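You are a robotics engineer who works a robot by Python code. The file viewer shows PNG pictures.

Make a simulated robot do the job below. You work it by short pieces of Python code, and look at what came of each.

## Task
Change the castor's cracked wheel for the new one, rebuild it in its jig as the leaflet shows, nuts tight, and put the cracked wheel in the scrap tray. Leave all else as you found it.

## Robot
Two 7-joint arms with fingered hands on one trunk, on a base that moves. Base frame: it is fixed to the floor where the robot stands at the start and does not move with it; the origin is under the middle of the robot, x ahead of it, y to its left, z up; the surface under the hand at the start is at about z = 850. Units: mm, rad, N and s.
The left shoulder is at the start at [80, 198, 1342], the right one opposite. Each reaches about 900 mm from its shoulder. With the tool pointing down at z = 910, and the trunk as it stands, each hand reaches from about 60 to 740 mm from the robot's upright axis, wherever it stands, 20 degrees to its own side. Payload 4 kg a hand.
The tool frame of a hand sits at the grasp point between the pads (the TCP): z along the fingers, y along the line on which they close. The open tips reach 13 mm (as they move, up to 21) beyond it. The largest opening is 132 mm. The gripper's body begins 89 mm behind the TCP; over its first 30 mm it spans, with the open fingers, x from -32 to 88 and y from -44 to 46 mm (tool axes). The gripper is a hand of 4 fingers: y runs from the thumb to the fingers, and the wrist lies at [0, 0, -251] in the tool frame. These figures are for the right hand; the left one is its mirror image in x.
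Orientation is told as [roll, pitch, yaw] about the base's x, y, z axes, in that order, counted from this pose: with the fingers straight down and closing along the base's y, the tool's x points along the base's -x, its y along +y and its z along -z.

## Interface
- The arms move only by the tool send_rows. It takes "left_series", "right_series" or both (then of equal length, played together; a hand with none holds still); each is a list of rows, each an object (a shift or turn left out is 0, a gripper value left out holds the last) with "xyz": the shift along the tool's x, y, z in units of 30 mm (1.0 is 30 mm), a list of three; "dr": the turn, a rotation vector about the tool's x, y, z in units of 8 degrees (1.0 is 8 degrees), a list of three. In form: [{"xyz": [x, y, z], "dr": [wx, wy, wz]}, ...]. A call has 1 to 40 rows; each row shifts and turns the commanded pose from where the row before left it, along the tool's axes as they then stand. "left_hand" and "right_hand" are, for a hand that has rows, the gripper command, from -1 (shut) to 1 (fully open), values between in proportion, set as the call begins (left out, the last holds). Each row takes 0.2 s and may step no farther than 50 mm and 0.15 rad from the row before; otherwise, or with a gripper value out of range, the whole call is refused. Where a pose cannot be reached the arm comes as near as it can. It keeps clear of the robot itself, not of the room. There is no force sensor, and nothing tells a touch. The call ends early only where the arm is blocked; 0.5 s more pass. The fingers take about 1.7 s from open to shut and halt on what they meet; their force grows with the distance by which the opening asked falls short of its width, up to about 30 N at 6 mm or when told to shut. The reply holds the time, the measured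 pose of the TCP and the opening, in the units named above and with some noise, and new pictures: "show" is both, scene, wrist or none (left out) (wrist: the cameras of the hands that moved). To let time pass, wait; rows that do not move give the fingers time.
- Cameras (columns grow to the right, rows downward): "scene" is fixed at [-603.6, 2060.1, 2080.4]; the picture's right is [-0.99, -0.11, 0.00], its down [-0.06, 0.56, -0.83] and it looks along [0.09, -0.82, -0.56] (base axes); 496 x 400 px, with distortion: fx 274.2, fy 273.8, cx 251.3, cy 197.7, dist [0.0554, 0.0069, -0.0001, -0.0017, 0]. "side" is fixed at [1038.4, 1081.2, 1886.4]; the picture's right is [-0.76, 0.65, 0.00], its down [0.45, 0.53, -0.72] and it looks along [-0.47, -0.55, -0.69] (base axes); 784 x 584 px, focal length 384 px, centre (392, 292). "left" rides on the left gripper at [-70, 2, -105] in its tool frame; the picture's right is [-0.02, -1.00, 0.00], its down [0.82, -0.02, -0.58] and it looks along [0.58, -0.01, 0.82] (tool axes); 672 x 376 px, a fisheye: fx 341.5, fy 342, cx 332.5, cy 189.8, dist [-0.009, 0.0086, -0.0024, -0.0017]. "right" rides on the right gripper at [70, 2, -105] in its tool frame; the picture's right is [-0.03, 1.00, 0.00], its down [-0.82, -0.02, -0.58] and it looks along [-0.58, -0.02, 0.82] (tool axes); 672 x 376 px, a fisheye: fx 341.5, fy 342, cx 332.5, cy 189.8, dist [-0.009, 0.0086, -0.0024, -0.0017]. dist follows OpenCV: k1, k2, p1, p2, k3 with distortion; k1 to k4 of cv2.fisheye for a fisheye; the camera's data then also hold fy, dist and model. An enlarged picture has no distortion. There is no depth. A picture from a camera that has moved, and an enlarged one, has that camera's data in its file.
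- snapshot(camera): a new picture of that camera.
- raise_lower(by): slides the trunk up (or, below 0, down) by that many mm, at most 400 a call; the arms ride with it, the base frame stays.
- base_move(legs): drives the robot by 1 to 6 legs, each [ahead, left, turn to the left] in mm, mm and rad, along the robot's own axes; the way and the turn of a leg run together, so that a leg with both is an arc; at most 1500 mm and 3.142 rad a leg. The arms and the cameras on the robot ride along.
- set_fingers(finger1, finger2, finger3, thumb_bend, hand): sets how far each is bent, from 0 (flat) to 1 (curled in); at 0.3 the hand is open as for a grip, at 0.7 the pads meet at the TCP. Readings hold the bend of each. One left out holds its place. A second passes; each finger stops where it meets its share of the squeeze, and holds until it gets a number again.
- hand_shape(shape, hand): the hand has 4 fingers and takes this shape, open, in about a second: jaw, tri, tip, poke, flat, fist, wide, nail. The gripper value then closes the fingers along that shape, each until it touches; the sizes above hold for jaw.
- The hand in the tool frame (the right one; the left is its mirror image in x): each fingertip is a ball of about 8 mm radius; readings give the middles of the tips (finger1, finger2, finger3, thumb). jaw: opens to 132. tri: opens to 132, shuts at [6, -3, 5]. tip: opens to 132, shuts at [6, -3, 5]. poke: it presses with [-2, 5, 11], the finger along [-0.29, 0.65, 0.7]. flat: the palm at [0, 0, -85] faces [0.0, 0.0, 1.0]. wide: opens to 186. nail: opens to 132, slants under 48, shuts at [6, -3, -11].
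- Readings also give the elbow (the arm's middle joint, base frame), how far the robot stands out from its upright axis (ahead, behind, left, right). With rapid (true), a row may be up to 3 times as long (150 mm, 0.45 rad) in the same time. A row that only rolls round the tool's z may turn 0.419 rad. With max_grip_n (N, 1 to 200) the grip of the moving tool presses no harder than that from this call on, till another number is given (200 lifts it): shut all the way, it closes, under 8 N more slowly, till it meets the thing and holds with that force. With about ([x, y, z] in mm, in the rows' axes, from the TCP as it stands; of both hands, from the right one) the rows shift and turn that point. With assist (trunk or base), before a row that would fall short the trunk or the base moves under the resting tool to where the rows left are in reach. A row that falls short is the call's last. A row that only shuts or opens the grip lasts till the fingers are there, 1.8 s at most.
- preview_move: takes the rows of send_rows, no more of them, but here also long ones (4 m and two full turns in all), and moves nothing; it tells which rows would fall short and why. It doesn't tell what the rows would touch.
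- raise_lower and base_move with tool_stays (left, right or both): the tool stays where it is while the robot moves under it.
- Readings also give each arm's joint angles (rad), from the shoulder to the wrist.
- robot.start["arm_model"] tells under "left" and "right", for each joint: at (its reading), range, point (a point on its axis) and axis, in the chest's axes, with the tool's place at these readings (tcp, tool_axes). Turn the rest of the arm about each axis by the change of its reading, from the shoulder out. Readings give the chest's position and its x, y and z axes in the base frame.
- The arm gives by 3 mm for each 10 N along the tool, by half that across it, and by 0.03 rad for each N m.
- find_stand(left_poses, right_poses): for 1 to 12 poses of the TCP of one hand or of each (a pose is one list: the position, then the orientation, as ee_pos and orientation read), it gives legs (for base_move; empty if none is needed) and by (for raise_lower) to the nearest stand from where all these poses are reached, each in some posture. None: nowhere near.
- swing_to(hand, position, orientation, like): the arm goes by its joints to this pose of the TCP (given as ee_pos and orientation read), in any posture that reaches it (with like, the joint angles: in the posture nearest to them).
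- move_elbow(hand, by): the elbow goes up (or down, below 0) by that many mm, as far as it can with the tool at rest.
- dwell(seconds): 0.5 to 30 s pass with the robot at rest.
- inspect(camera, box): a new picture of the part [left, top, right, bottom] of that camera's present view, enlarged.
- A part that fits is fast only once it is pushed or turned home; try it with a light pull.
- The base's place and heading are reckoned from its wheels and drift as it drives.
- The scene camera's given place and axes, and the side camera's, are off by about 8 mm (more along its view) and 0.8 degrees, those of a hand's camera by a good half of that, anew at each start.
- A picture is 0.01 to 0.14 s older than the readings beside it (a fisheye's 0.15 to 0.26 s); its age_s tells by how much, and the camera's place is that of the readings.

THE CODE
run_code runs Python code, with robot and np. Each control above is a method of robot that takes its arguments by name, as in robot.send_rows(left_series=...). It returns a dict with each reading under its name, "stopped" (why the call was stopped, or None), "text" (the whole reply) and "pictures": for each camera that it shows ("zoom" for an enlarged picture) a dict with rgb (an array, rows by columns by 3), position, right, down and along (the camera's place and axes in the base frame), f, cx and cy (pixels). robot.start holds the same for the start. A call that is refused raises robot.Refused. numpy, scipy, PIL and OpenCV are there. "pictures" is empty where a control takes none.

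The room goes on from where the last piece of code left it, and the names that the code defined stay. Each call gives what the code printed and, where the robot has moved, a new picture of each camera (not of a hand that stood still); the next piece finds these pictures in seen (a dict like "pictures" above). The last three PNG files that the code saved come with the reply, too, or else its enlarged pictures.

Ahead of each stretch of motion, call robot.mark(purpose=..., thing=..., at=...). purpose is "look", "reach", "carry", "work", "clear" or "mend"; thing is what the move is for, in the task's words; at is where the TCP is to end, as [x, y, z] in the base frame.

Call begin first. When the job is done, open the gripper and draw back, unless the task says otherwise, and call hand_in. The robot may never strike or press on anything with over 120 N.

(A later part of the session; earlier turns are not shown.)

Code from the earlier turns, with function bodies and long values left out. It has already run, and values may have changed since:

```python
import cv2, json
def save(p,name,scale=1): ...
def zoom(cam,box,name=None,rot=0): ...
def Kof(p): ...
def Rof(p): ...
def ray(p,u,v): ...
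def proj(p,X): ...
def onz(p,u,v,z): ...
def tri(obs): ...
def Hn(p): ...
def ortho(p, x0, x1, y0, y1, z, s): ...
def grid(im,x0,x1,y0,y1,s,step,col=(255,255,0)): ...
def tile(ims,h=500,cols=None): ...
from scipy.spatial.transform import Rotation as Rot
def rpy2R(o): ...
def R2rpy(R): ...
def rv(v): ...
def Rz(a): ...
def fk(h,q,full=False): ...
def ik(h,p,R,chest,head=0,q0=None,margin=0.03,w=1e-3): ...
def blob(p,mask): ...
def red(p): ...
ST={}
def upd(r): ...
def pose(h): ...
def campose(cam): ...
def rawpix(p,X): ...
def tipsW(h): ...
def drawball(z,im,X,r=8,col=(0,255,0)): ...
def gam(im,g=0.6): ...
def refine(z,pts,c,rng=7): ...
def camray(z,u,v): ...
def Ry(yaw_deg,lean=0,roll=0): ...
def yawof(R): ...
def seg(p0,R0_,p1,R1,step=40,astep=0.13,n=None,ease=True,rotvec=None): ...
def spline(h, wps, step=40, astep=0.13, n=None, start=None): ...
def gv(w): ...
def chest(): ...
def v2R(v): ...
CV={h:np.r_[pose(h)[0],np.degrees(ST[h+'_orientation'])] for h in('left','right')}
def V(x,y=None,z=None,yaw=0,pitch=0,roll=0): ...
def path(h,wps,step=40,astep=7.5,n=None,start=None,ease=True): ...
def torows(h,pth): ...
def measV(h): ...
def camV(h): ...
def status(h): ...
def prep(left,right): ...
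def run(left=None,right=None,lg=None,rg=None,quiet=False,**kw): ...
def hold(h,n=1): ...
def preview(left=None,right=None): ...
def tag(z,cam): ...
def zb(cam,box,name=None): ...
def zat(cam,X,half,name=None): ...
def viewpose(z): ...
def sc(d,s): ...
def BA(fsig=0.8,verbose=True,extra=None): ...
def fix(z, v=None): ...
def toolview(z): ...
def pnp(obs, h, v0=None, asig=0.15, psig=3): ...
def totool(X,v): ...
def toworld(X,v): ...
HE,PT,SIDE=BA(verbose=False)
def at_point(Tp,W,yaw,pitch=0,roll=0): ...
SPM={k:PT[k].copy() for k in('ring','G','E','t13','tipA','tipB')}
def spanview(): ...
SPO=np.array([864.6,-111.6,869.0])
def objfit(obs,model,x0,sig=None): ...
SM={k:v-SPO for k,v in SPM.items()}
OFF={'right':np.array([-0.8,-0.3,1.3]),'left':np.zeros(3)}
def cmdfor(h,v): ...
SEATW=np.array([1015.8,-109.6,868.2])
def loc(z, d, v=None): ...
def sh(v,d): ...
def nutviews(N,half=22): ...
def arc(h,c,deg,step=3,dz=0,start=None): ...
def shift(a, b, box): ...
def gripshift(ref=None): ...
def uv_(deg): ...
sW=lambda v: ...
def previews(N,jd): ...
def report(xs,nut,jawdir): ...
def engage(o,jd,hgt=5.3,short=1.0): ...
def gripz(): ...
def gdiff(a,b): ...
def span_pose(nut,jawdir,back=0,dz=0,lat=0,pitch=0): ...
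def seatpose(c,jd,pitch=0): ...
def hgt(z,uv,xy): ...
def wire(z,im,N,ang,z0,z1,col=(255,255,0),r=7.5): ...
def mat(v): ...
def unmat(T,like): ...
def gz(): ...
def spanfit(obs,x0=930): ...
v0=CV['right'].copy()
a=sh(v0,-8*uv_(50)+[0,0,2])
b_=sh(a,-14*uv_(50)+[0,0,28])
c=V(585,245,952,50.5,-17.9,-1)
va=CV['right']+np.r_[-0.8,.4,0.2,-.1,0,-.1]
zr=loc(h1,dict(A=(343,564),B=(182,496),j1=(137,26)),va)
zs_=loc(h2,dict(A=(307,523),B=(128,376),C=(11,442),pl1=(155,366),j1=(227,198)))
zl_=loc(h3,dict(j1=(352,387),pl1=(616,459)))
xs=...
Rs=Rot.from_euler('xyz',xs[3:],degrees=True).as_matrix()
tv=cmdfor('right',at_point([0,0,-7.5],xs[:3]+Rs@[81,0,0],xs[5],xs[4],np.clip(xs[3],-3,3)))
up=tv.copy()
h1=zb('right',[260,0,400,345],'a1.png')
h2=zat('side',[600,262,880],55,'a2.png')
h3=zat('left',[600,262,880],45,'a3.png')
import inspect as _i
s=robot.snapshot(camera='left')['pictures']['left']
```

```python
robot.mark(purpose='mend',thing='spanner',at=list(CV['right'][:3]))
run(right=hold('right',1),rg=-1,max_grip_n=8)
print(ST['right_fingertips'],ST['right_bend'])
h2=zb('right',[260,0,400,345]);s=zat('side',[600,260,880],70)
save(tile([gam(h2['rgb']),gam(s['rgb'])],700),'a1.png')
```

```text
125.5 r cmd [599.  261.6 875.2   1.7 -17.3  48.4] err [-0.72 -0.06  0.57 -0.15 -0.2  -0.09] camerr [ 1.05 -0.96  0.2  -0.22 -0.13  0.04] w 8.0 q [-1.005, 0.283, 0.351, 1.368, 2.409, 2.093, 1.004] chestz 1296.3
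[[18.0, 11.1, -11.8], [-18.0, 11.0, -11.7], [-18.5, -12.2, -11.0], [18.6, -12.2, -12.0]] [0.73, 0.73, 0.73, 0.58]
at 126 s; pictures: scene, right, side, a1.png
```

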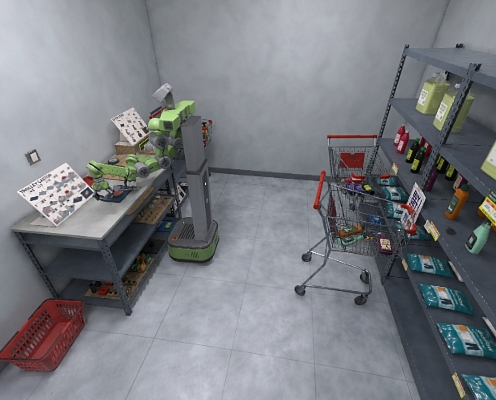

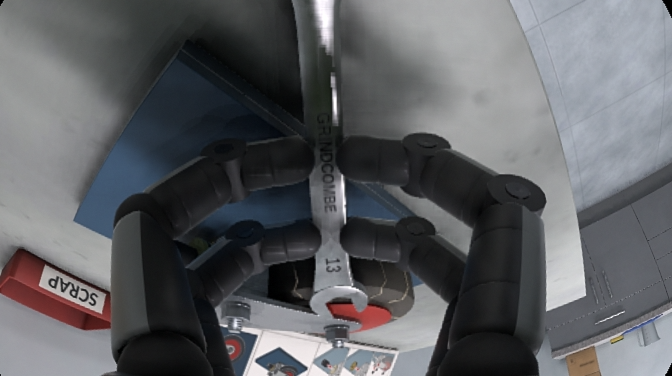

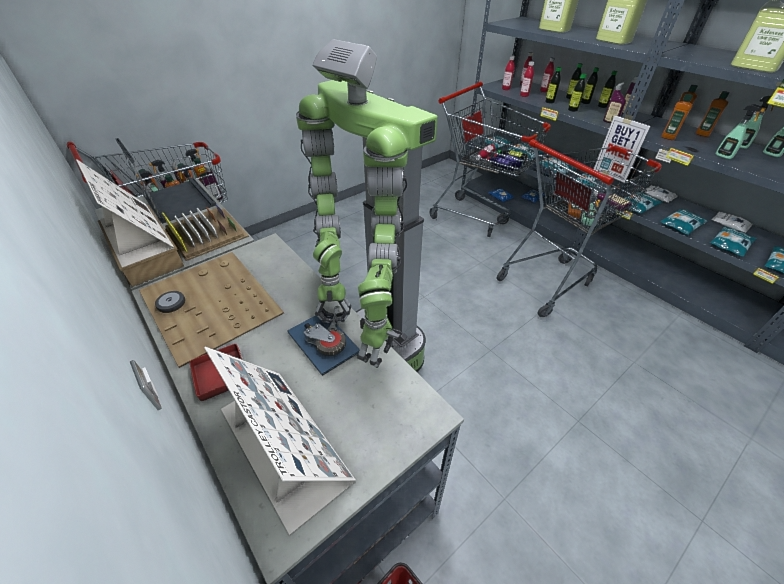

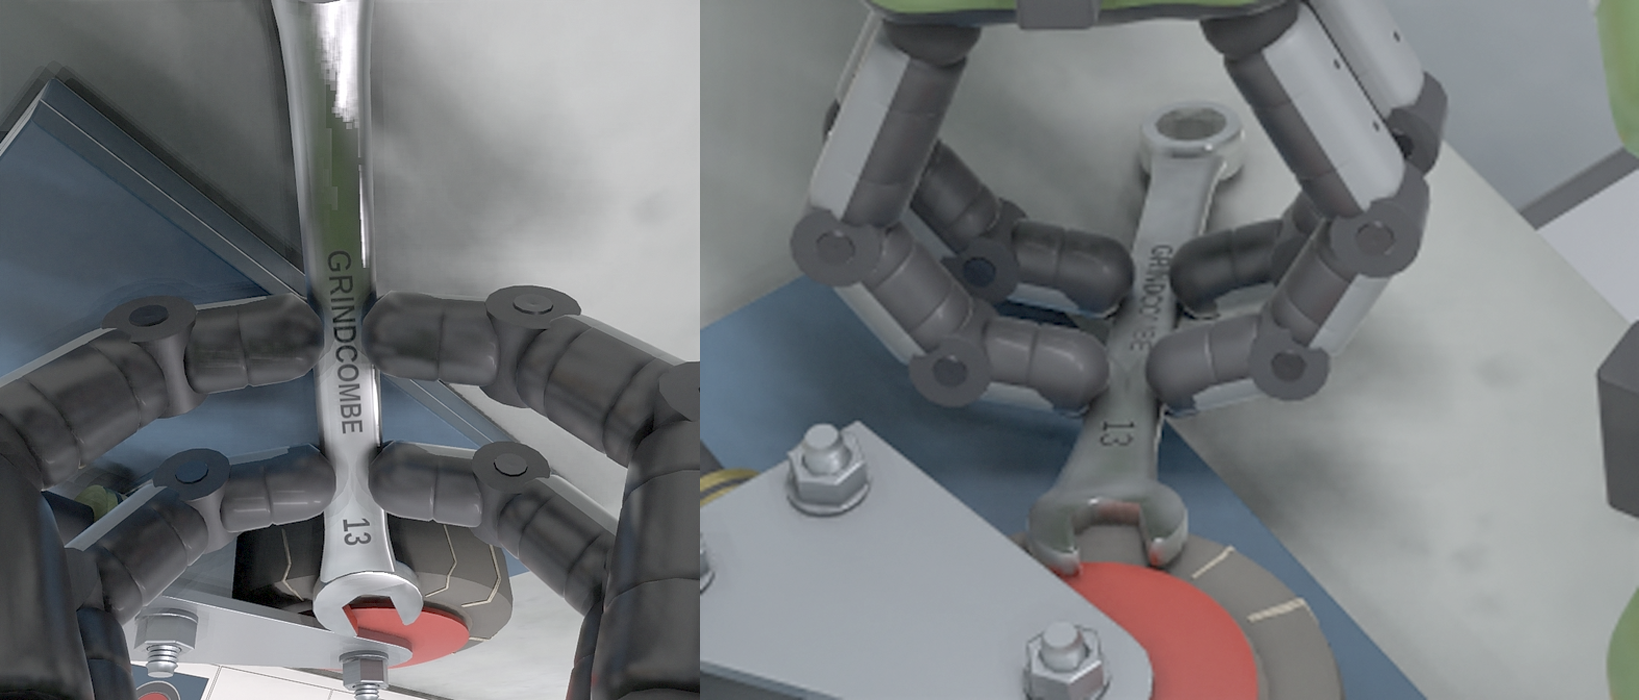

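```python
c=CV['right'].copy()
goal=V(600,70,925,yaw=40)
robot.mark(purpose='carry',thing='spanner',at=list(goal[:3]))
p=[sh(c,[0,0,6]),sh(c,[0,0,14]),sh(c,[-1,-1,24])]
p+=path('right',[V(592,235,925,yaw=47,pitch=-10,roll=1),V(595,150,930,yaw=43,pitch=-2),goal],step=28,astep=4,start=p[-1])
run(right=p,max_grip_n=12)
print(ST['right_fingertips'],ST['right_bend'])
h3=zb('right',[260,0,400,345]);s=zat('side',goal[:3],110)
save(tile([gam(h3['rgb']),gam(s['rgb'])],700),'a1.png')
```

```text
128.3 r cmd [600.  70. 925.   0.  -0.  40.] err [-2.6   1.7  -1.8   0.4  -0.17  0.22] camerr [-1.53  1.67 -2.15  0.22 -0.21  0.36] w 7.1 q [-0.735, -0.262, 1.18, 1.152, 1.833, 2.88, 0.288] chestz 1296.9
[[18.0, 11.1, -11.8], [-18.0, 11.0, -11.7], [-18.1, -11.6, -11.1], [18.8, -12.5, -11.0]] [0.74, 0.73, 0.73, 0.58]
at 128 s; pictures: scene, right, side, a1.png
```

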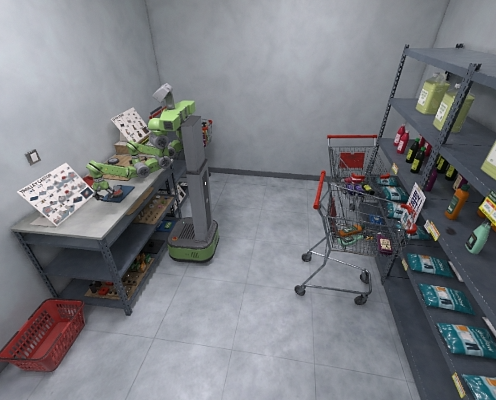

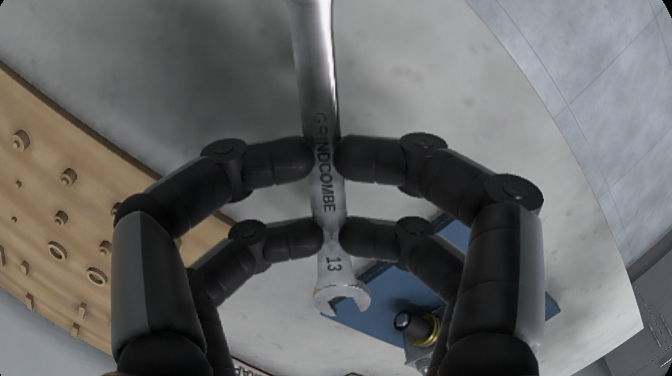

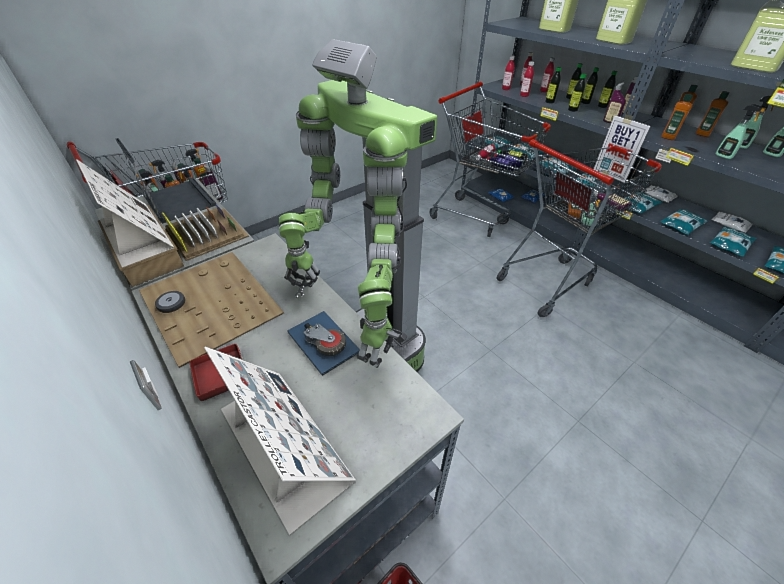

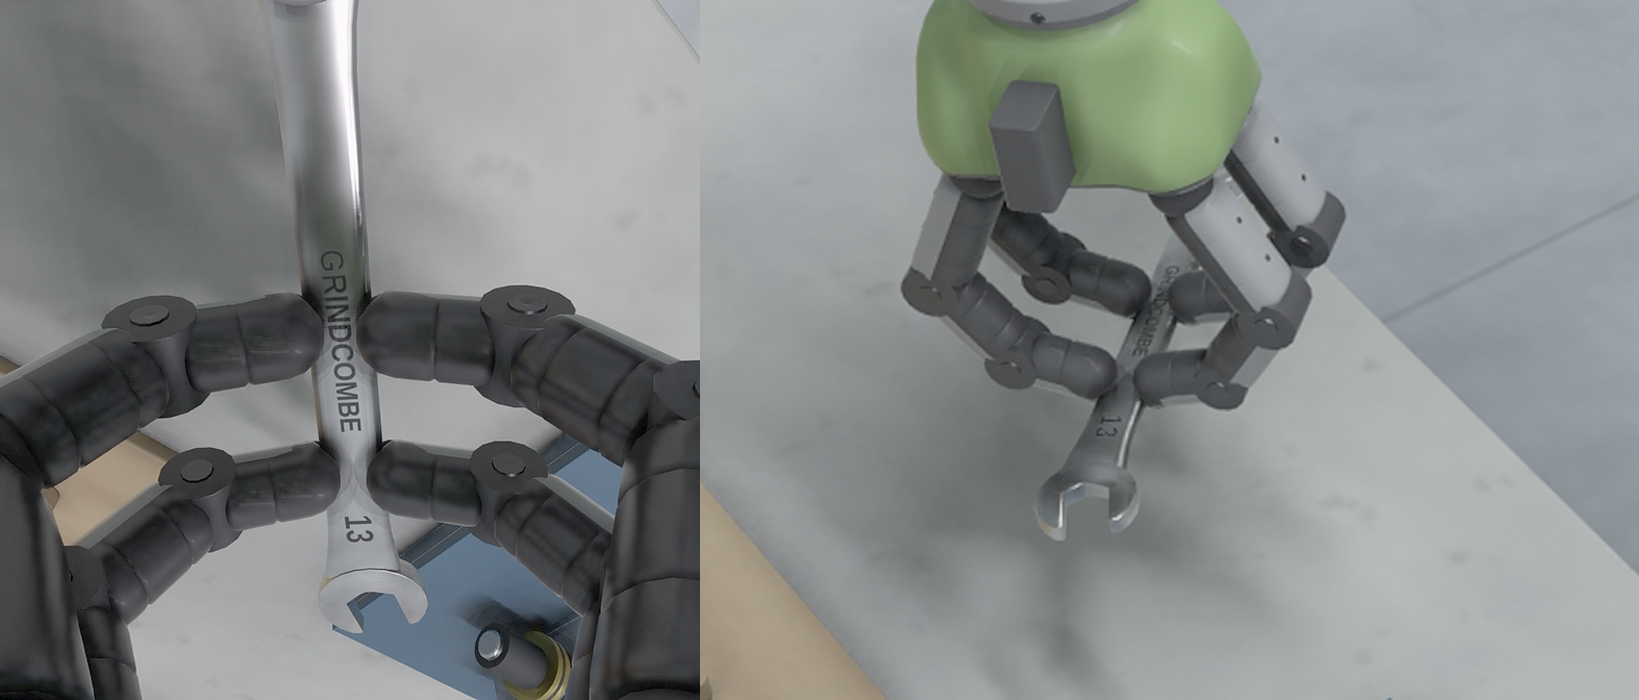

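```python
robot.mark(purpose='reach',thing='nut',at=[float(PT['B'][0]),float(PT['B'][1]),930.])
r=upd(robot.set_fingers(finger1=0.0,hand='left'));print(r['text'])
s=zat('side',CV['left'][:3]+[0,0,30],100);l=robot.snapshot(camera='left')['pictures']['left']
save(tile([gam(l['rgb']),gam(s['rgb'])],600),'a1.png')
```

```text
time_s: 129.6
left_ee_pos: [621.3, 529.5, 962.8]
left_orientation: [0.001, 0.001, 1.949]
left_grip_width: 63.7
left_shape: fingers
left_bend: [0.4, 0.68, 0.68, 0.54]
left_fingertips: [[-17.5, 57.4, -2.7], [18.1, 19.8, -11.0], [17.4, -19.8, -10.6], [-18.0, -20.7, -9.5]]
left_joint angles: [0.806, 0.007, 1.201, 0.859, 1.316, -2.882, -2.251]
left_elbow: [421.4, 321.5, 1103.2]
right_ee_pos: [597.5, 72.2, 923.1]
right_orientation: [0.002, -0.001, 0.703]
right_grip_width: 7.1
right_shape: nail
right_bend: [0.74, 0.73, 0.73, 0.58]
right_fingertips: [[18.0, 11.1, -11.8], [-18.0, 11.0, -11.7], [-18.1, -11.6, -11.1], [18.8, -12.5, -11.0]]
right_joint angles: [-0.735, -0.262, 1.182, 1.147, 1.831, 2.88, 0.288]
right_elbow: [383.4, -120.8, 1059.3]
trunk travel left (down, up): [-706.0, 134.0]
robot x, y, heading: [216.1, -0.5, -0.001]
stands out: [474.0, 275.0, 620.0, 309.0]
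chest position: [223.5, 2.4, 1296.9]
chest axes: [[1.0, -0.0021, -0.0017], [0.0021, 1.0, -0.0015], [0.0017, 0.0015, 1.0]]
at 130 s; pictures: scene, left, side, a1.png
```

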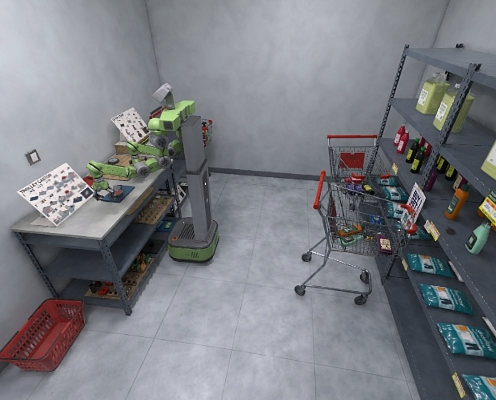

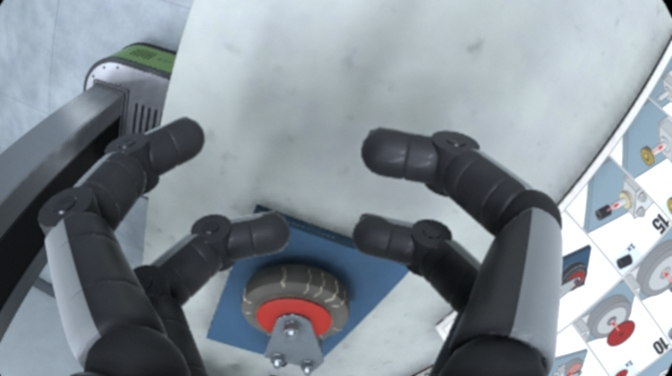

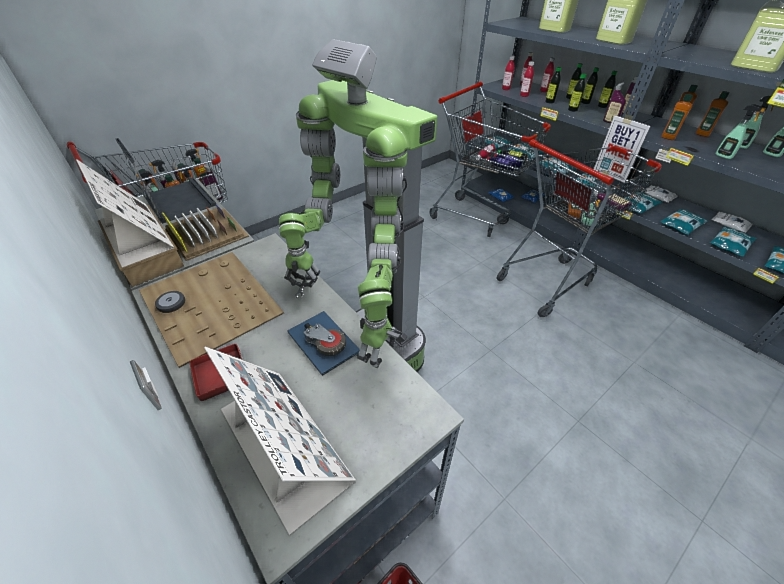

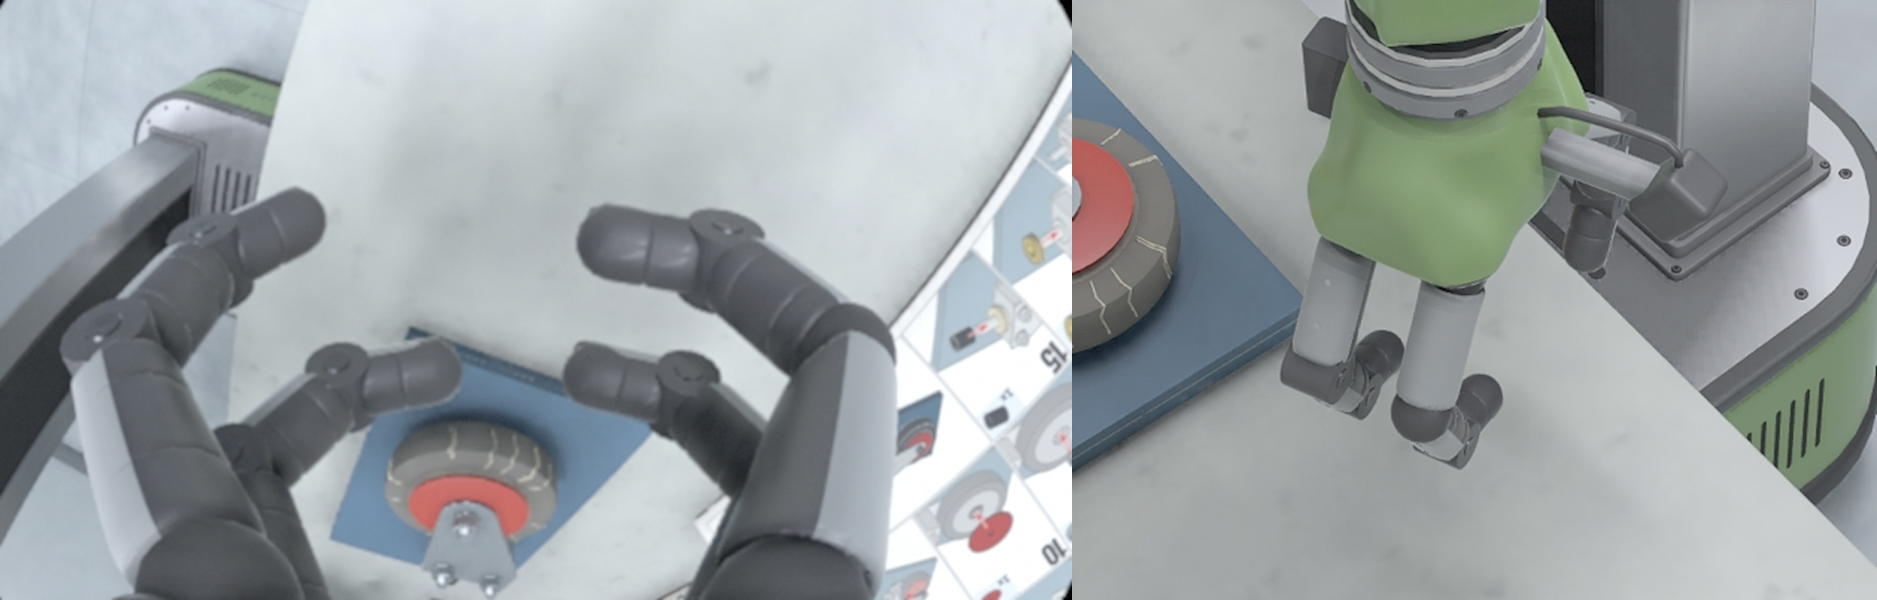

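```python
r=robot.snapshot(camera='left');print(r['text'][:600])
l=r['pictures']['left'];save(gam(l['rgb']),'a1.png',1.5)
```

```text
taken
at 130 s; pictures: a1.png
```

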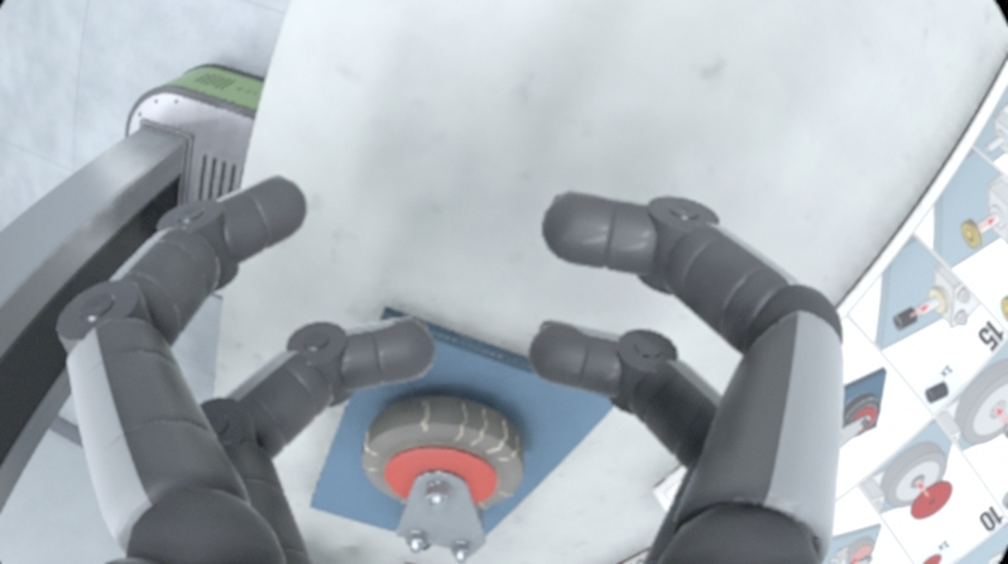

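```python
r=upd(robot.set_fingers(finger1=0.0,hand='left'));print(r['time_s'],r['left_bend'],r['left_fingertips'])
```

```text
130.9 [0.21, 0.68, 0.68, 0.53] [[-17.5, 84.3, -3.4], [18.1, 19.8, -11.0], [17.4, -19.8, -10.6], [-17.9, -19.9, -10.2]]
at 131 s; pictures: scene, left, side
```

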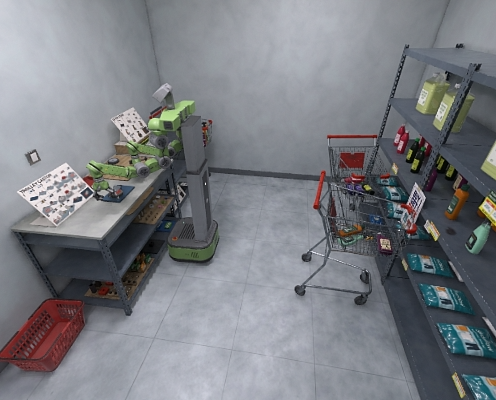

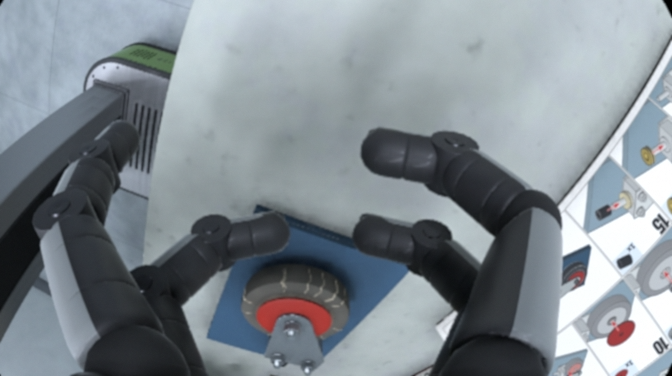

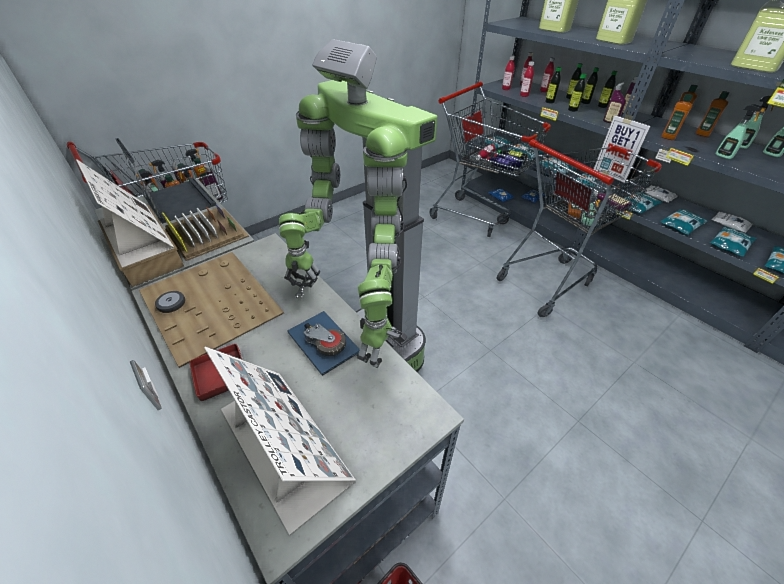

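```python
z1=zb('left',[10,90,230,330]);z2=zb('left',[350,90,590,330])
def planeview(z,x,y0,y1,z0,z1,s):
    t=toolview(z);W=int((y1-y0)*s);H=int((z1-z0)*s)
    A=np.array([[0,0,x],[-1/s,0,y1],[0,1/s,z0]],float);A[:,2]-=t['position']
    return cv2.warpPerspective(z['rgb'],Kof(t)@Rof(t)@A,(W,H),flags=cv2.INTER_CUBIC|cv2.WARP_INVERSE_MAP)
im=np.maximum(planeview(z1,-22,-100,110,-70,30,7),planeview(z2,-22,-100,110,-70,30,7));im=gam(im).copy()
for y in range(-100,111,10):
    for zz in range(-70,31,10): cv2.drawMarker(im,(int((110-y)*7),int((zz+70)*7)),(255,255,0),0,5)
    cv2.putText(im,str(y),(int((110-y)*7)-10,12),0,.4,(255,0,0))
for zz in range(-70,31,10): cv2.putText(im,str(zz),(0,int((zz+70)*7)+4),0,.4,(255,0,0))
save(im,'a1.png');save(tile([gam(z1['rgb']),gam(z2['rgb'])],700),'a2.png')
```

```text
at 131 s; pictures: a1.png, a2.png
```

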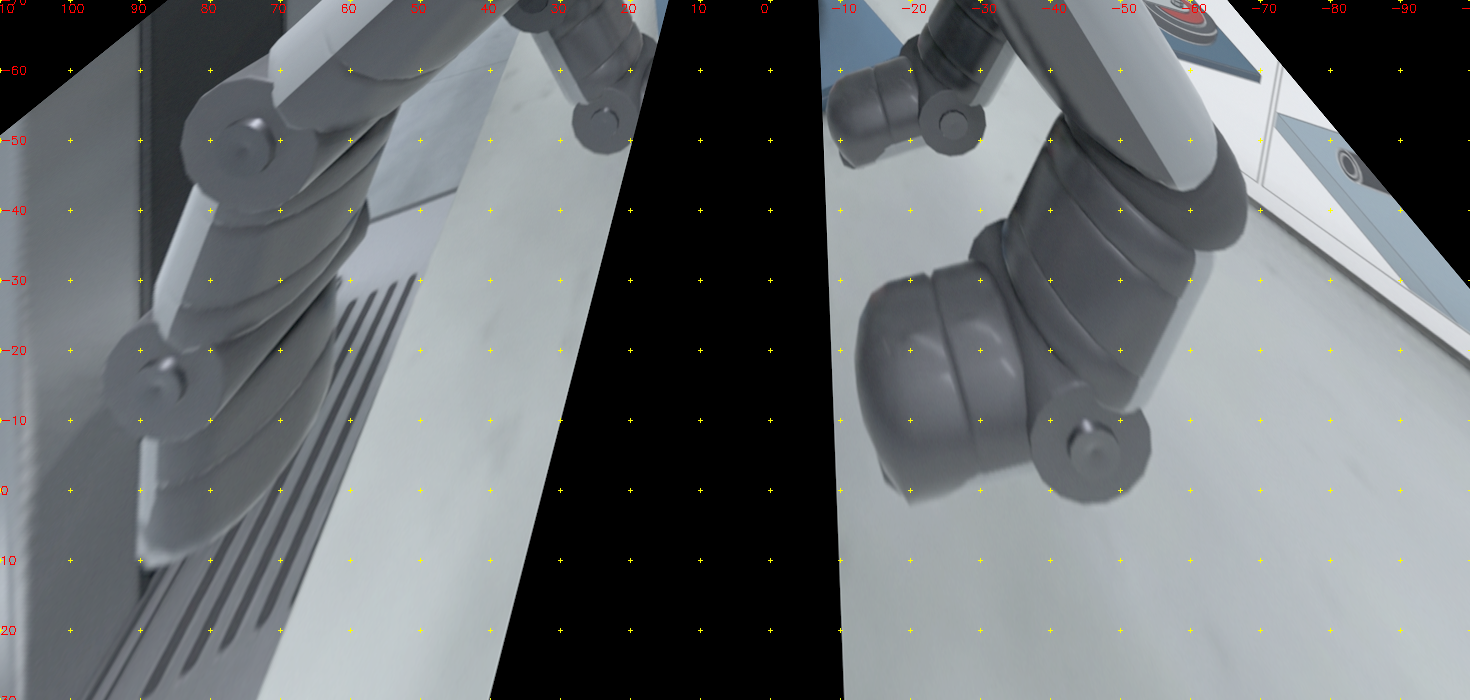

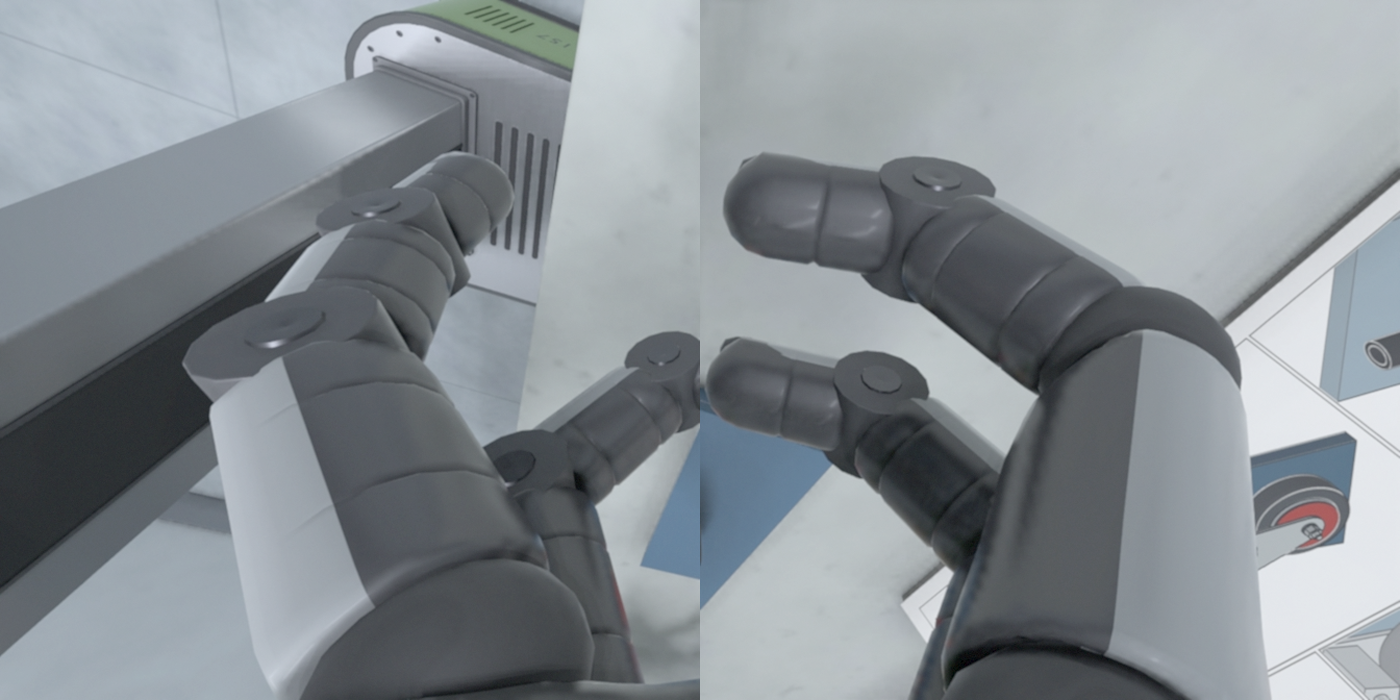

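```python
TIP=np.array([-17.6,84.3,-3.4]);YW=-262;RL=-18
def tippose(W): return at_point(TIP,W,YW,0,RL)
B=PT['B'];C=PT['C'];A=PT['A']
g=tippose([B[0],B[1]-17,932])
mid=tippose([640,340,948]);mid[3]=-14;mid[5]=-258
p=path('left',[mid,g],step=35,astep=4)
preview(left=p)
robot.mark(purpose='reach',thing='nut',at=list(g[:3]))
run(left=p)
print(ST['left_fingertips'])
a=zat('left',[B[0]+8,B[1]+5,915],45);s=zat('side',[B[0]+8,B[1]+10,915],60)
save(gam(a['rgb'],.7),'a1.png');save(gam(s['rgb'],.8),'a2.png')
```

```text
every row is in reach
left fingertips at the last pose, as now bent (base frame): [[672.0, 252.0, 932.0], [735.0, 225.0, 960.0], [772.0, 230.0, 972.0], [768.0, 266.0, 971.0]]
133.7 l cmd [ 755.8  247.4  954.8  -18.     0.  -262. ] err [-1.35 -5.25  0.28  0.3   0.17  0.15] camerr [-0.47 -3.16  0.05  0.19 -0.15  0.17] w 109.7 q [0.089, -0.267, 1.103, 1.337, 0.871, -2.368, -2.206] chestz 1299.8
[[-18.3, 103.9, -12.9], [18.1, 19.8, -11.0], [17.4, -19.8, -10.6], [-17.9, -19.9, -10.2]]
at 134 s; pictures: scene, left, side, a1.png, a2.png
```

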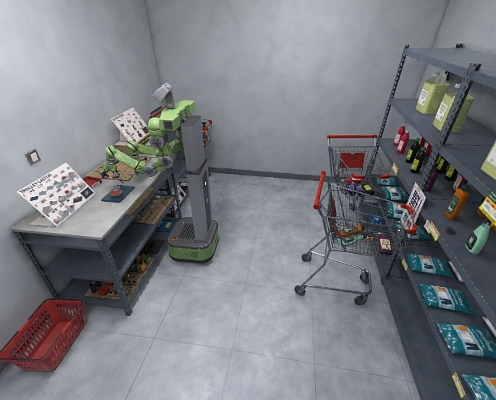

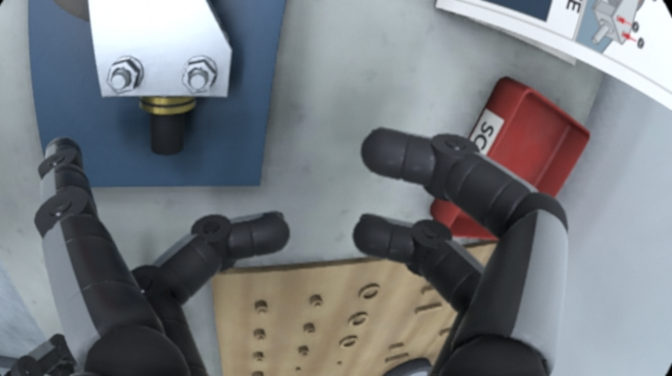

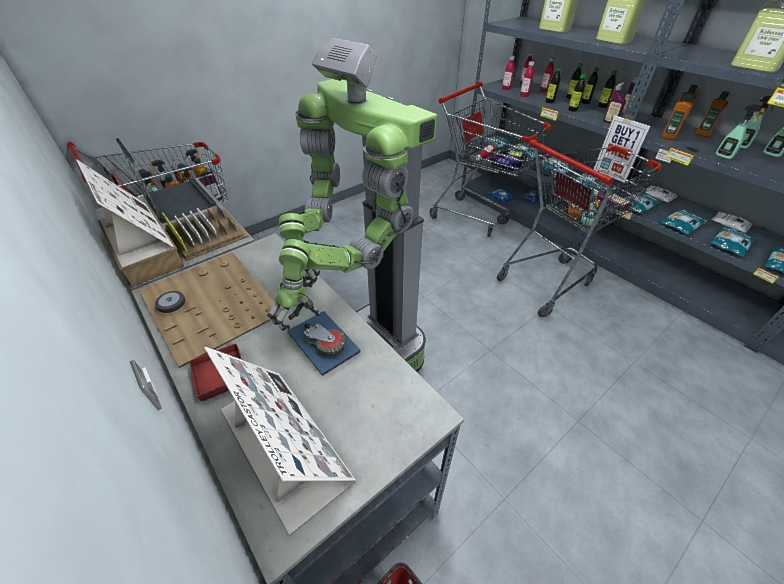

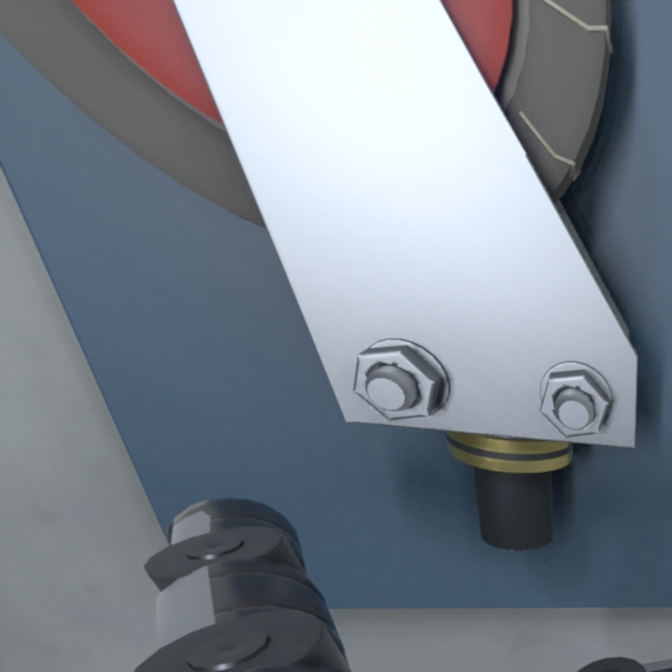

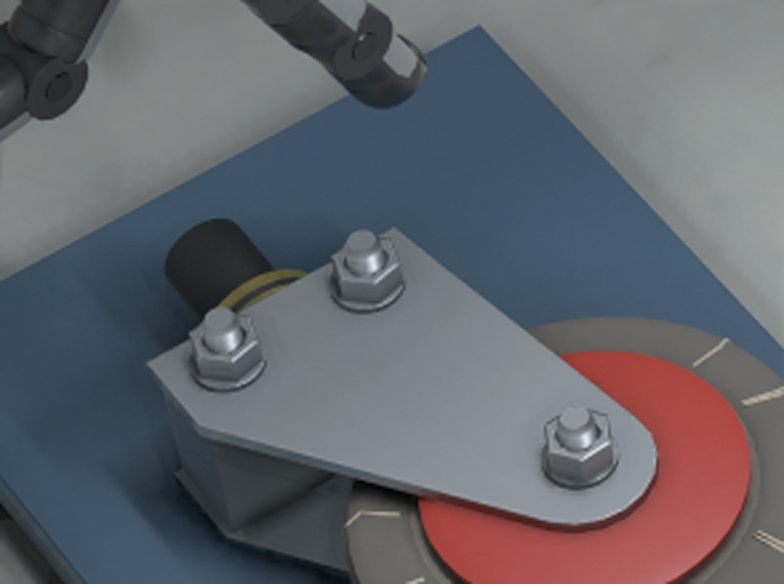

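```python
a=zb('left',[20,20,250,250]);b=zb('left',[85,30,245,130]);s=zat('side',[B[0]-10,B[1]-20,945],70)
save(gam(a['rgb'],.7),'a1.png');save(gam(b['rgb'],.9),'a2.png',2);save(gam(s['rgb'],.7),'a3.png')
print(a['rgb'].shape,b['rgb'].shape,status('left'))
```

```text
(672, 672, 3) (672, 672, 3) l cmd [ 755.8  247.4  954.8  -18.     0.  -262. ] err [-1.35 -5.25  0.28  0.3   0.17  0.15] camerr [-0.47 -3.16  0.05  0.19 -0.15  0.17] w 109.7 q [0.089, -0.267, 1.103, 1.337, 0.871, -2.368, -2.206] chestz 1299.8
at 134 s; pictures: a1.png, a2.png, a3.png
```

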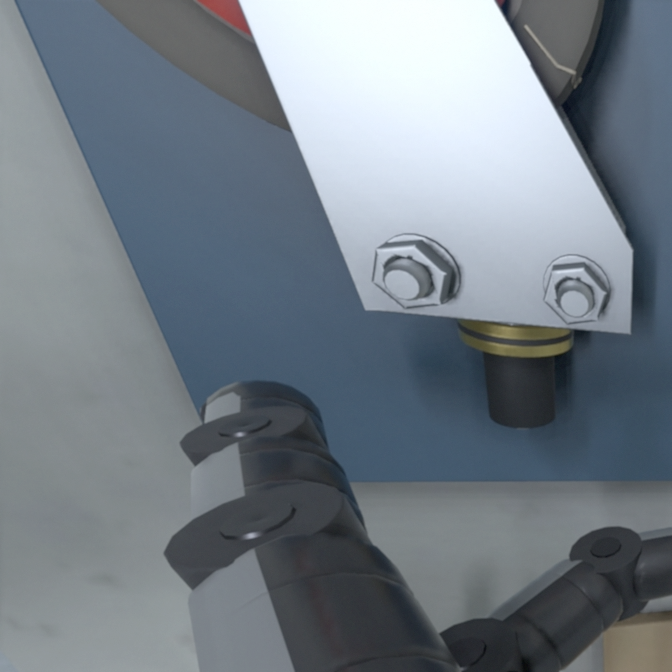

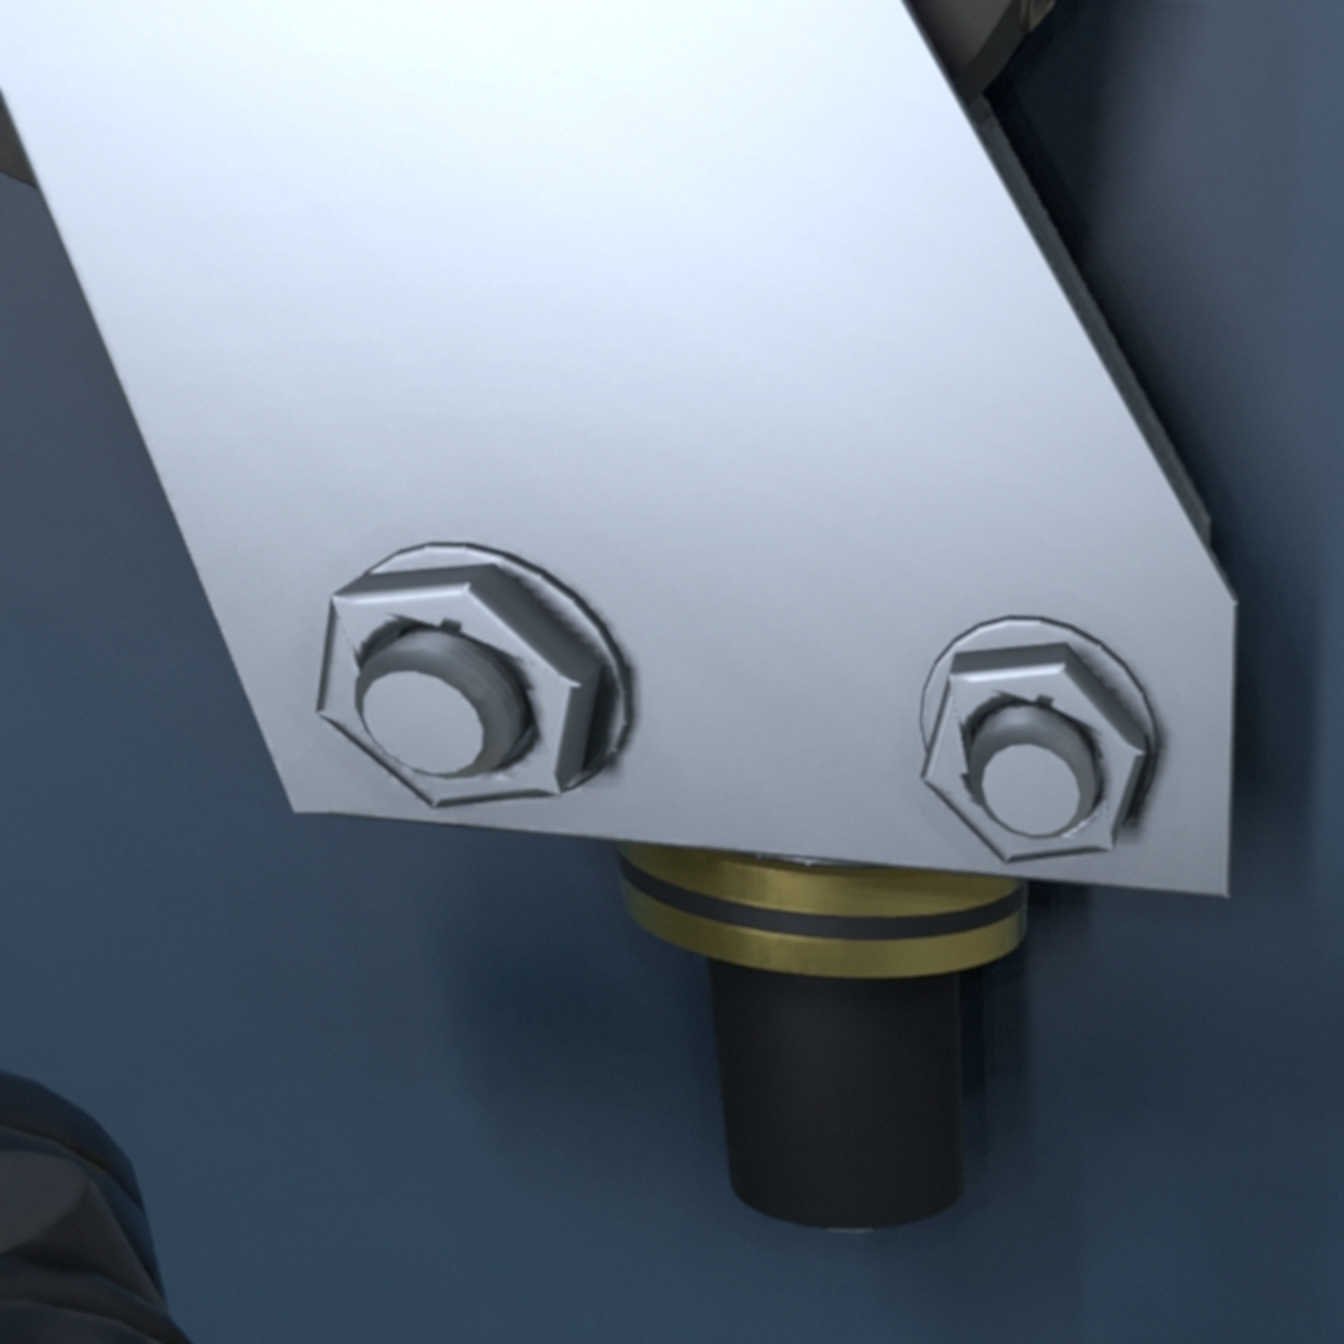

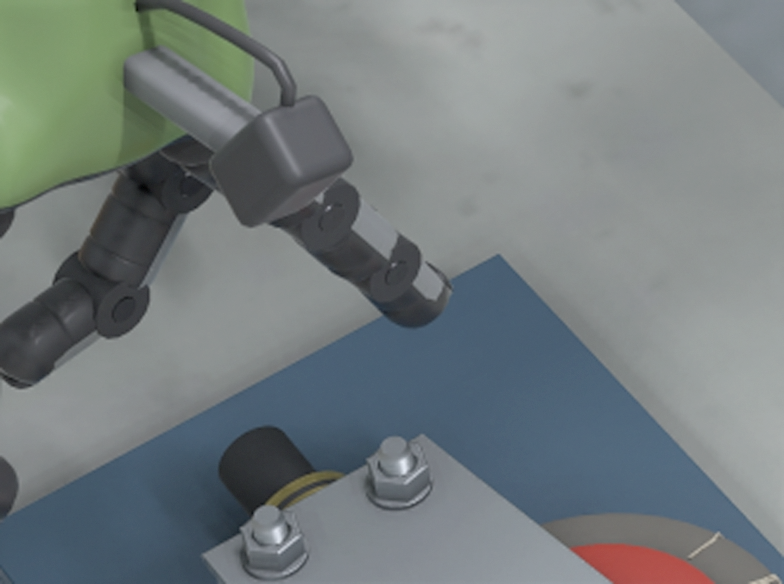

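```python
h2_=lambda u,v:((u-.5)/2,(v-.5)/2)
v=pnp([(b,{'B':h2_(423,723),'C':h2_(1031,791),'pl1':h2_(294,811),'pl2':h2_(1228,896),'pl3':h2_(1237,603)})],'left')
def onx(z,u,w,x):
    t=toolview(z);d=ray(t,u,w);return t['position']+d*(x-t['position'][0])/d[0]
for x in(-26,-27,-28): print(onx(a,246,425,x).round(1),onx(a,258,520,x).round(1))
TIP=np.array([-18.0,103.9,-12.9])
print('tip',toworld(TIP,v))
def ballov(z,im,X,r,col=(255,255,0)):
    c=z['position'];d=X-c;L=np.linalg.norm(d);d/=L;e1=np.cross(d,[0.3,0.5,0.8]);e1/=np.linalg.norm(e1);e2=np.cross(d,e1)
    for t in np.radians(np.arange(0,360,10)):
        p=proj(z,X-d*r*r/L+r*np.sqrt(1-(r/L)**2)*(e1*np.cos(t)+e2*np.sin(t)));cv2.circle(im,tuple(np.int32(p*16)),16,col,-1,cv2.LINE_AA,4)
im=gam(a['rgb'],.7).copy();ballov(toolview(a),im,TIP,8)
sf=fix(s);im2=gam(s['rgb'],.7).copy();ballov(sf,im2,toworld(TIP,v),8)
for k in 'BC': cv2.circle(im2,tuple(np.int32(proj(sf,PT[k]))),2,(255,0,0),-1)
save(tile([im[300:560,130:400],im2[200:560,230:560]],800),'a1.png')
```

```text
pnp [ 753.26  242.02  953.37  -17.53    0.03 -261.88] d [-2.49 -5.33 -1.45  0.47  0.03  0.12] res 0.48
[-26.   90.9 -28.6] [-26.   68.4 -53.2]
[-27.   88.9 -30.3] [-27.   66.8 -54.4]
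[-28.   86.8 -32. ] [-28.   65.3 -55.6]
tip [648.79073639 245.28424203 934.36701596]
at 134 s; pictures: a1.png
```

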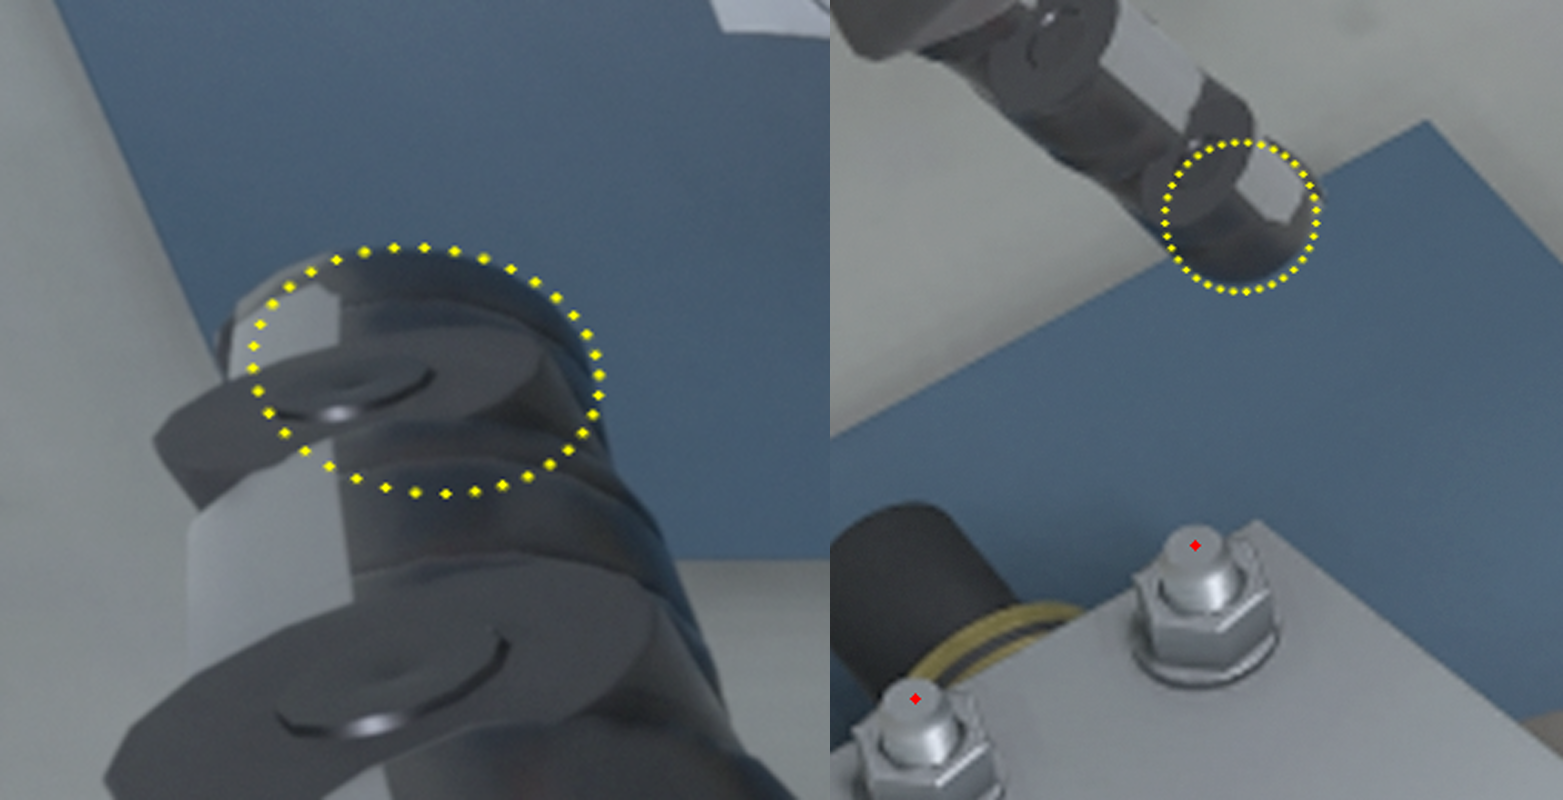

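```python
RL=-41
g=tippose([B[0]+1,B[1]-18+2,921.5])
t0=toworld(TIP,CV['left']);n=6;p=[]
for i,f in enumerate([.1,.3,.52,.74,.92,1]):
    W=t0+(toworld(TIP,g)-t0)*f;p.append(at_point(TIP,W,YW,0,-18+(RL+18)*f))
preview(left=p)
run(left=p+[p[-1]])
print(ST['left_fingertips'])
b=zb('left',[20,60,180,220]);s=zat('side',[B[0]+8,B[1],918],40)
save(gam(b['rgb'],.9),'a1.png',2);save(gam(s['rgb'],.7),'a2.png')
```

```text
every row is in reach
left fingertips at the last pose, as now bent (base frame): [[672.0, 253.0, 922.0], [741.0, 226.0, 976.0], [771.0, 230.0, 1002.0], [767.0, 266.0, 1001.0]]
135.4 l cmd [ 762.4  248.7  979.9  -41.     0.  -262. ] err [-1.8  -2.64  1.07  0.09 -0.06 -0.25] camerr [-1.12 -1.76 -0.29  0.01 -0.1  -0.23] w 109.7 q [0.086, -0.436, 0.878, 1.794, 0.546, -1.84, -2.522] chestz 1299.8
[[-18.3, 103.9, -12.9], [18.1, 19.8, -11.0], [17.4, -19.8, -10.6], [-17.9, -19.9, -10.2]]
at 135 s; pictures: scene, left, side, a1.png, a2.png
```

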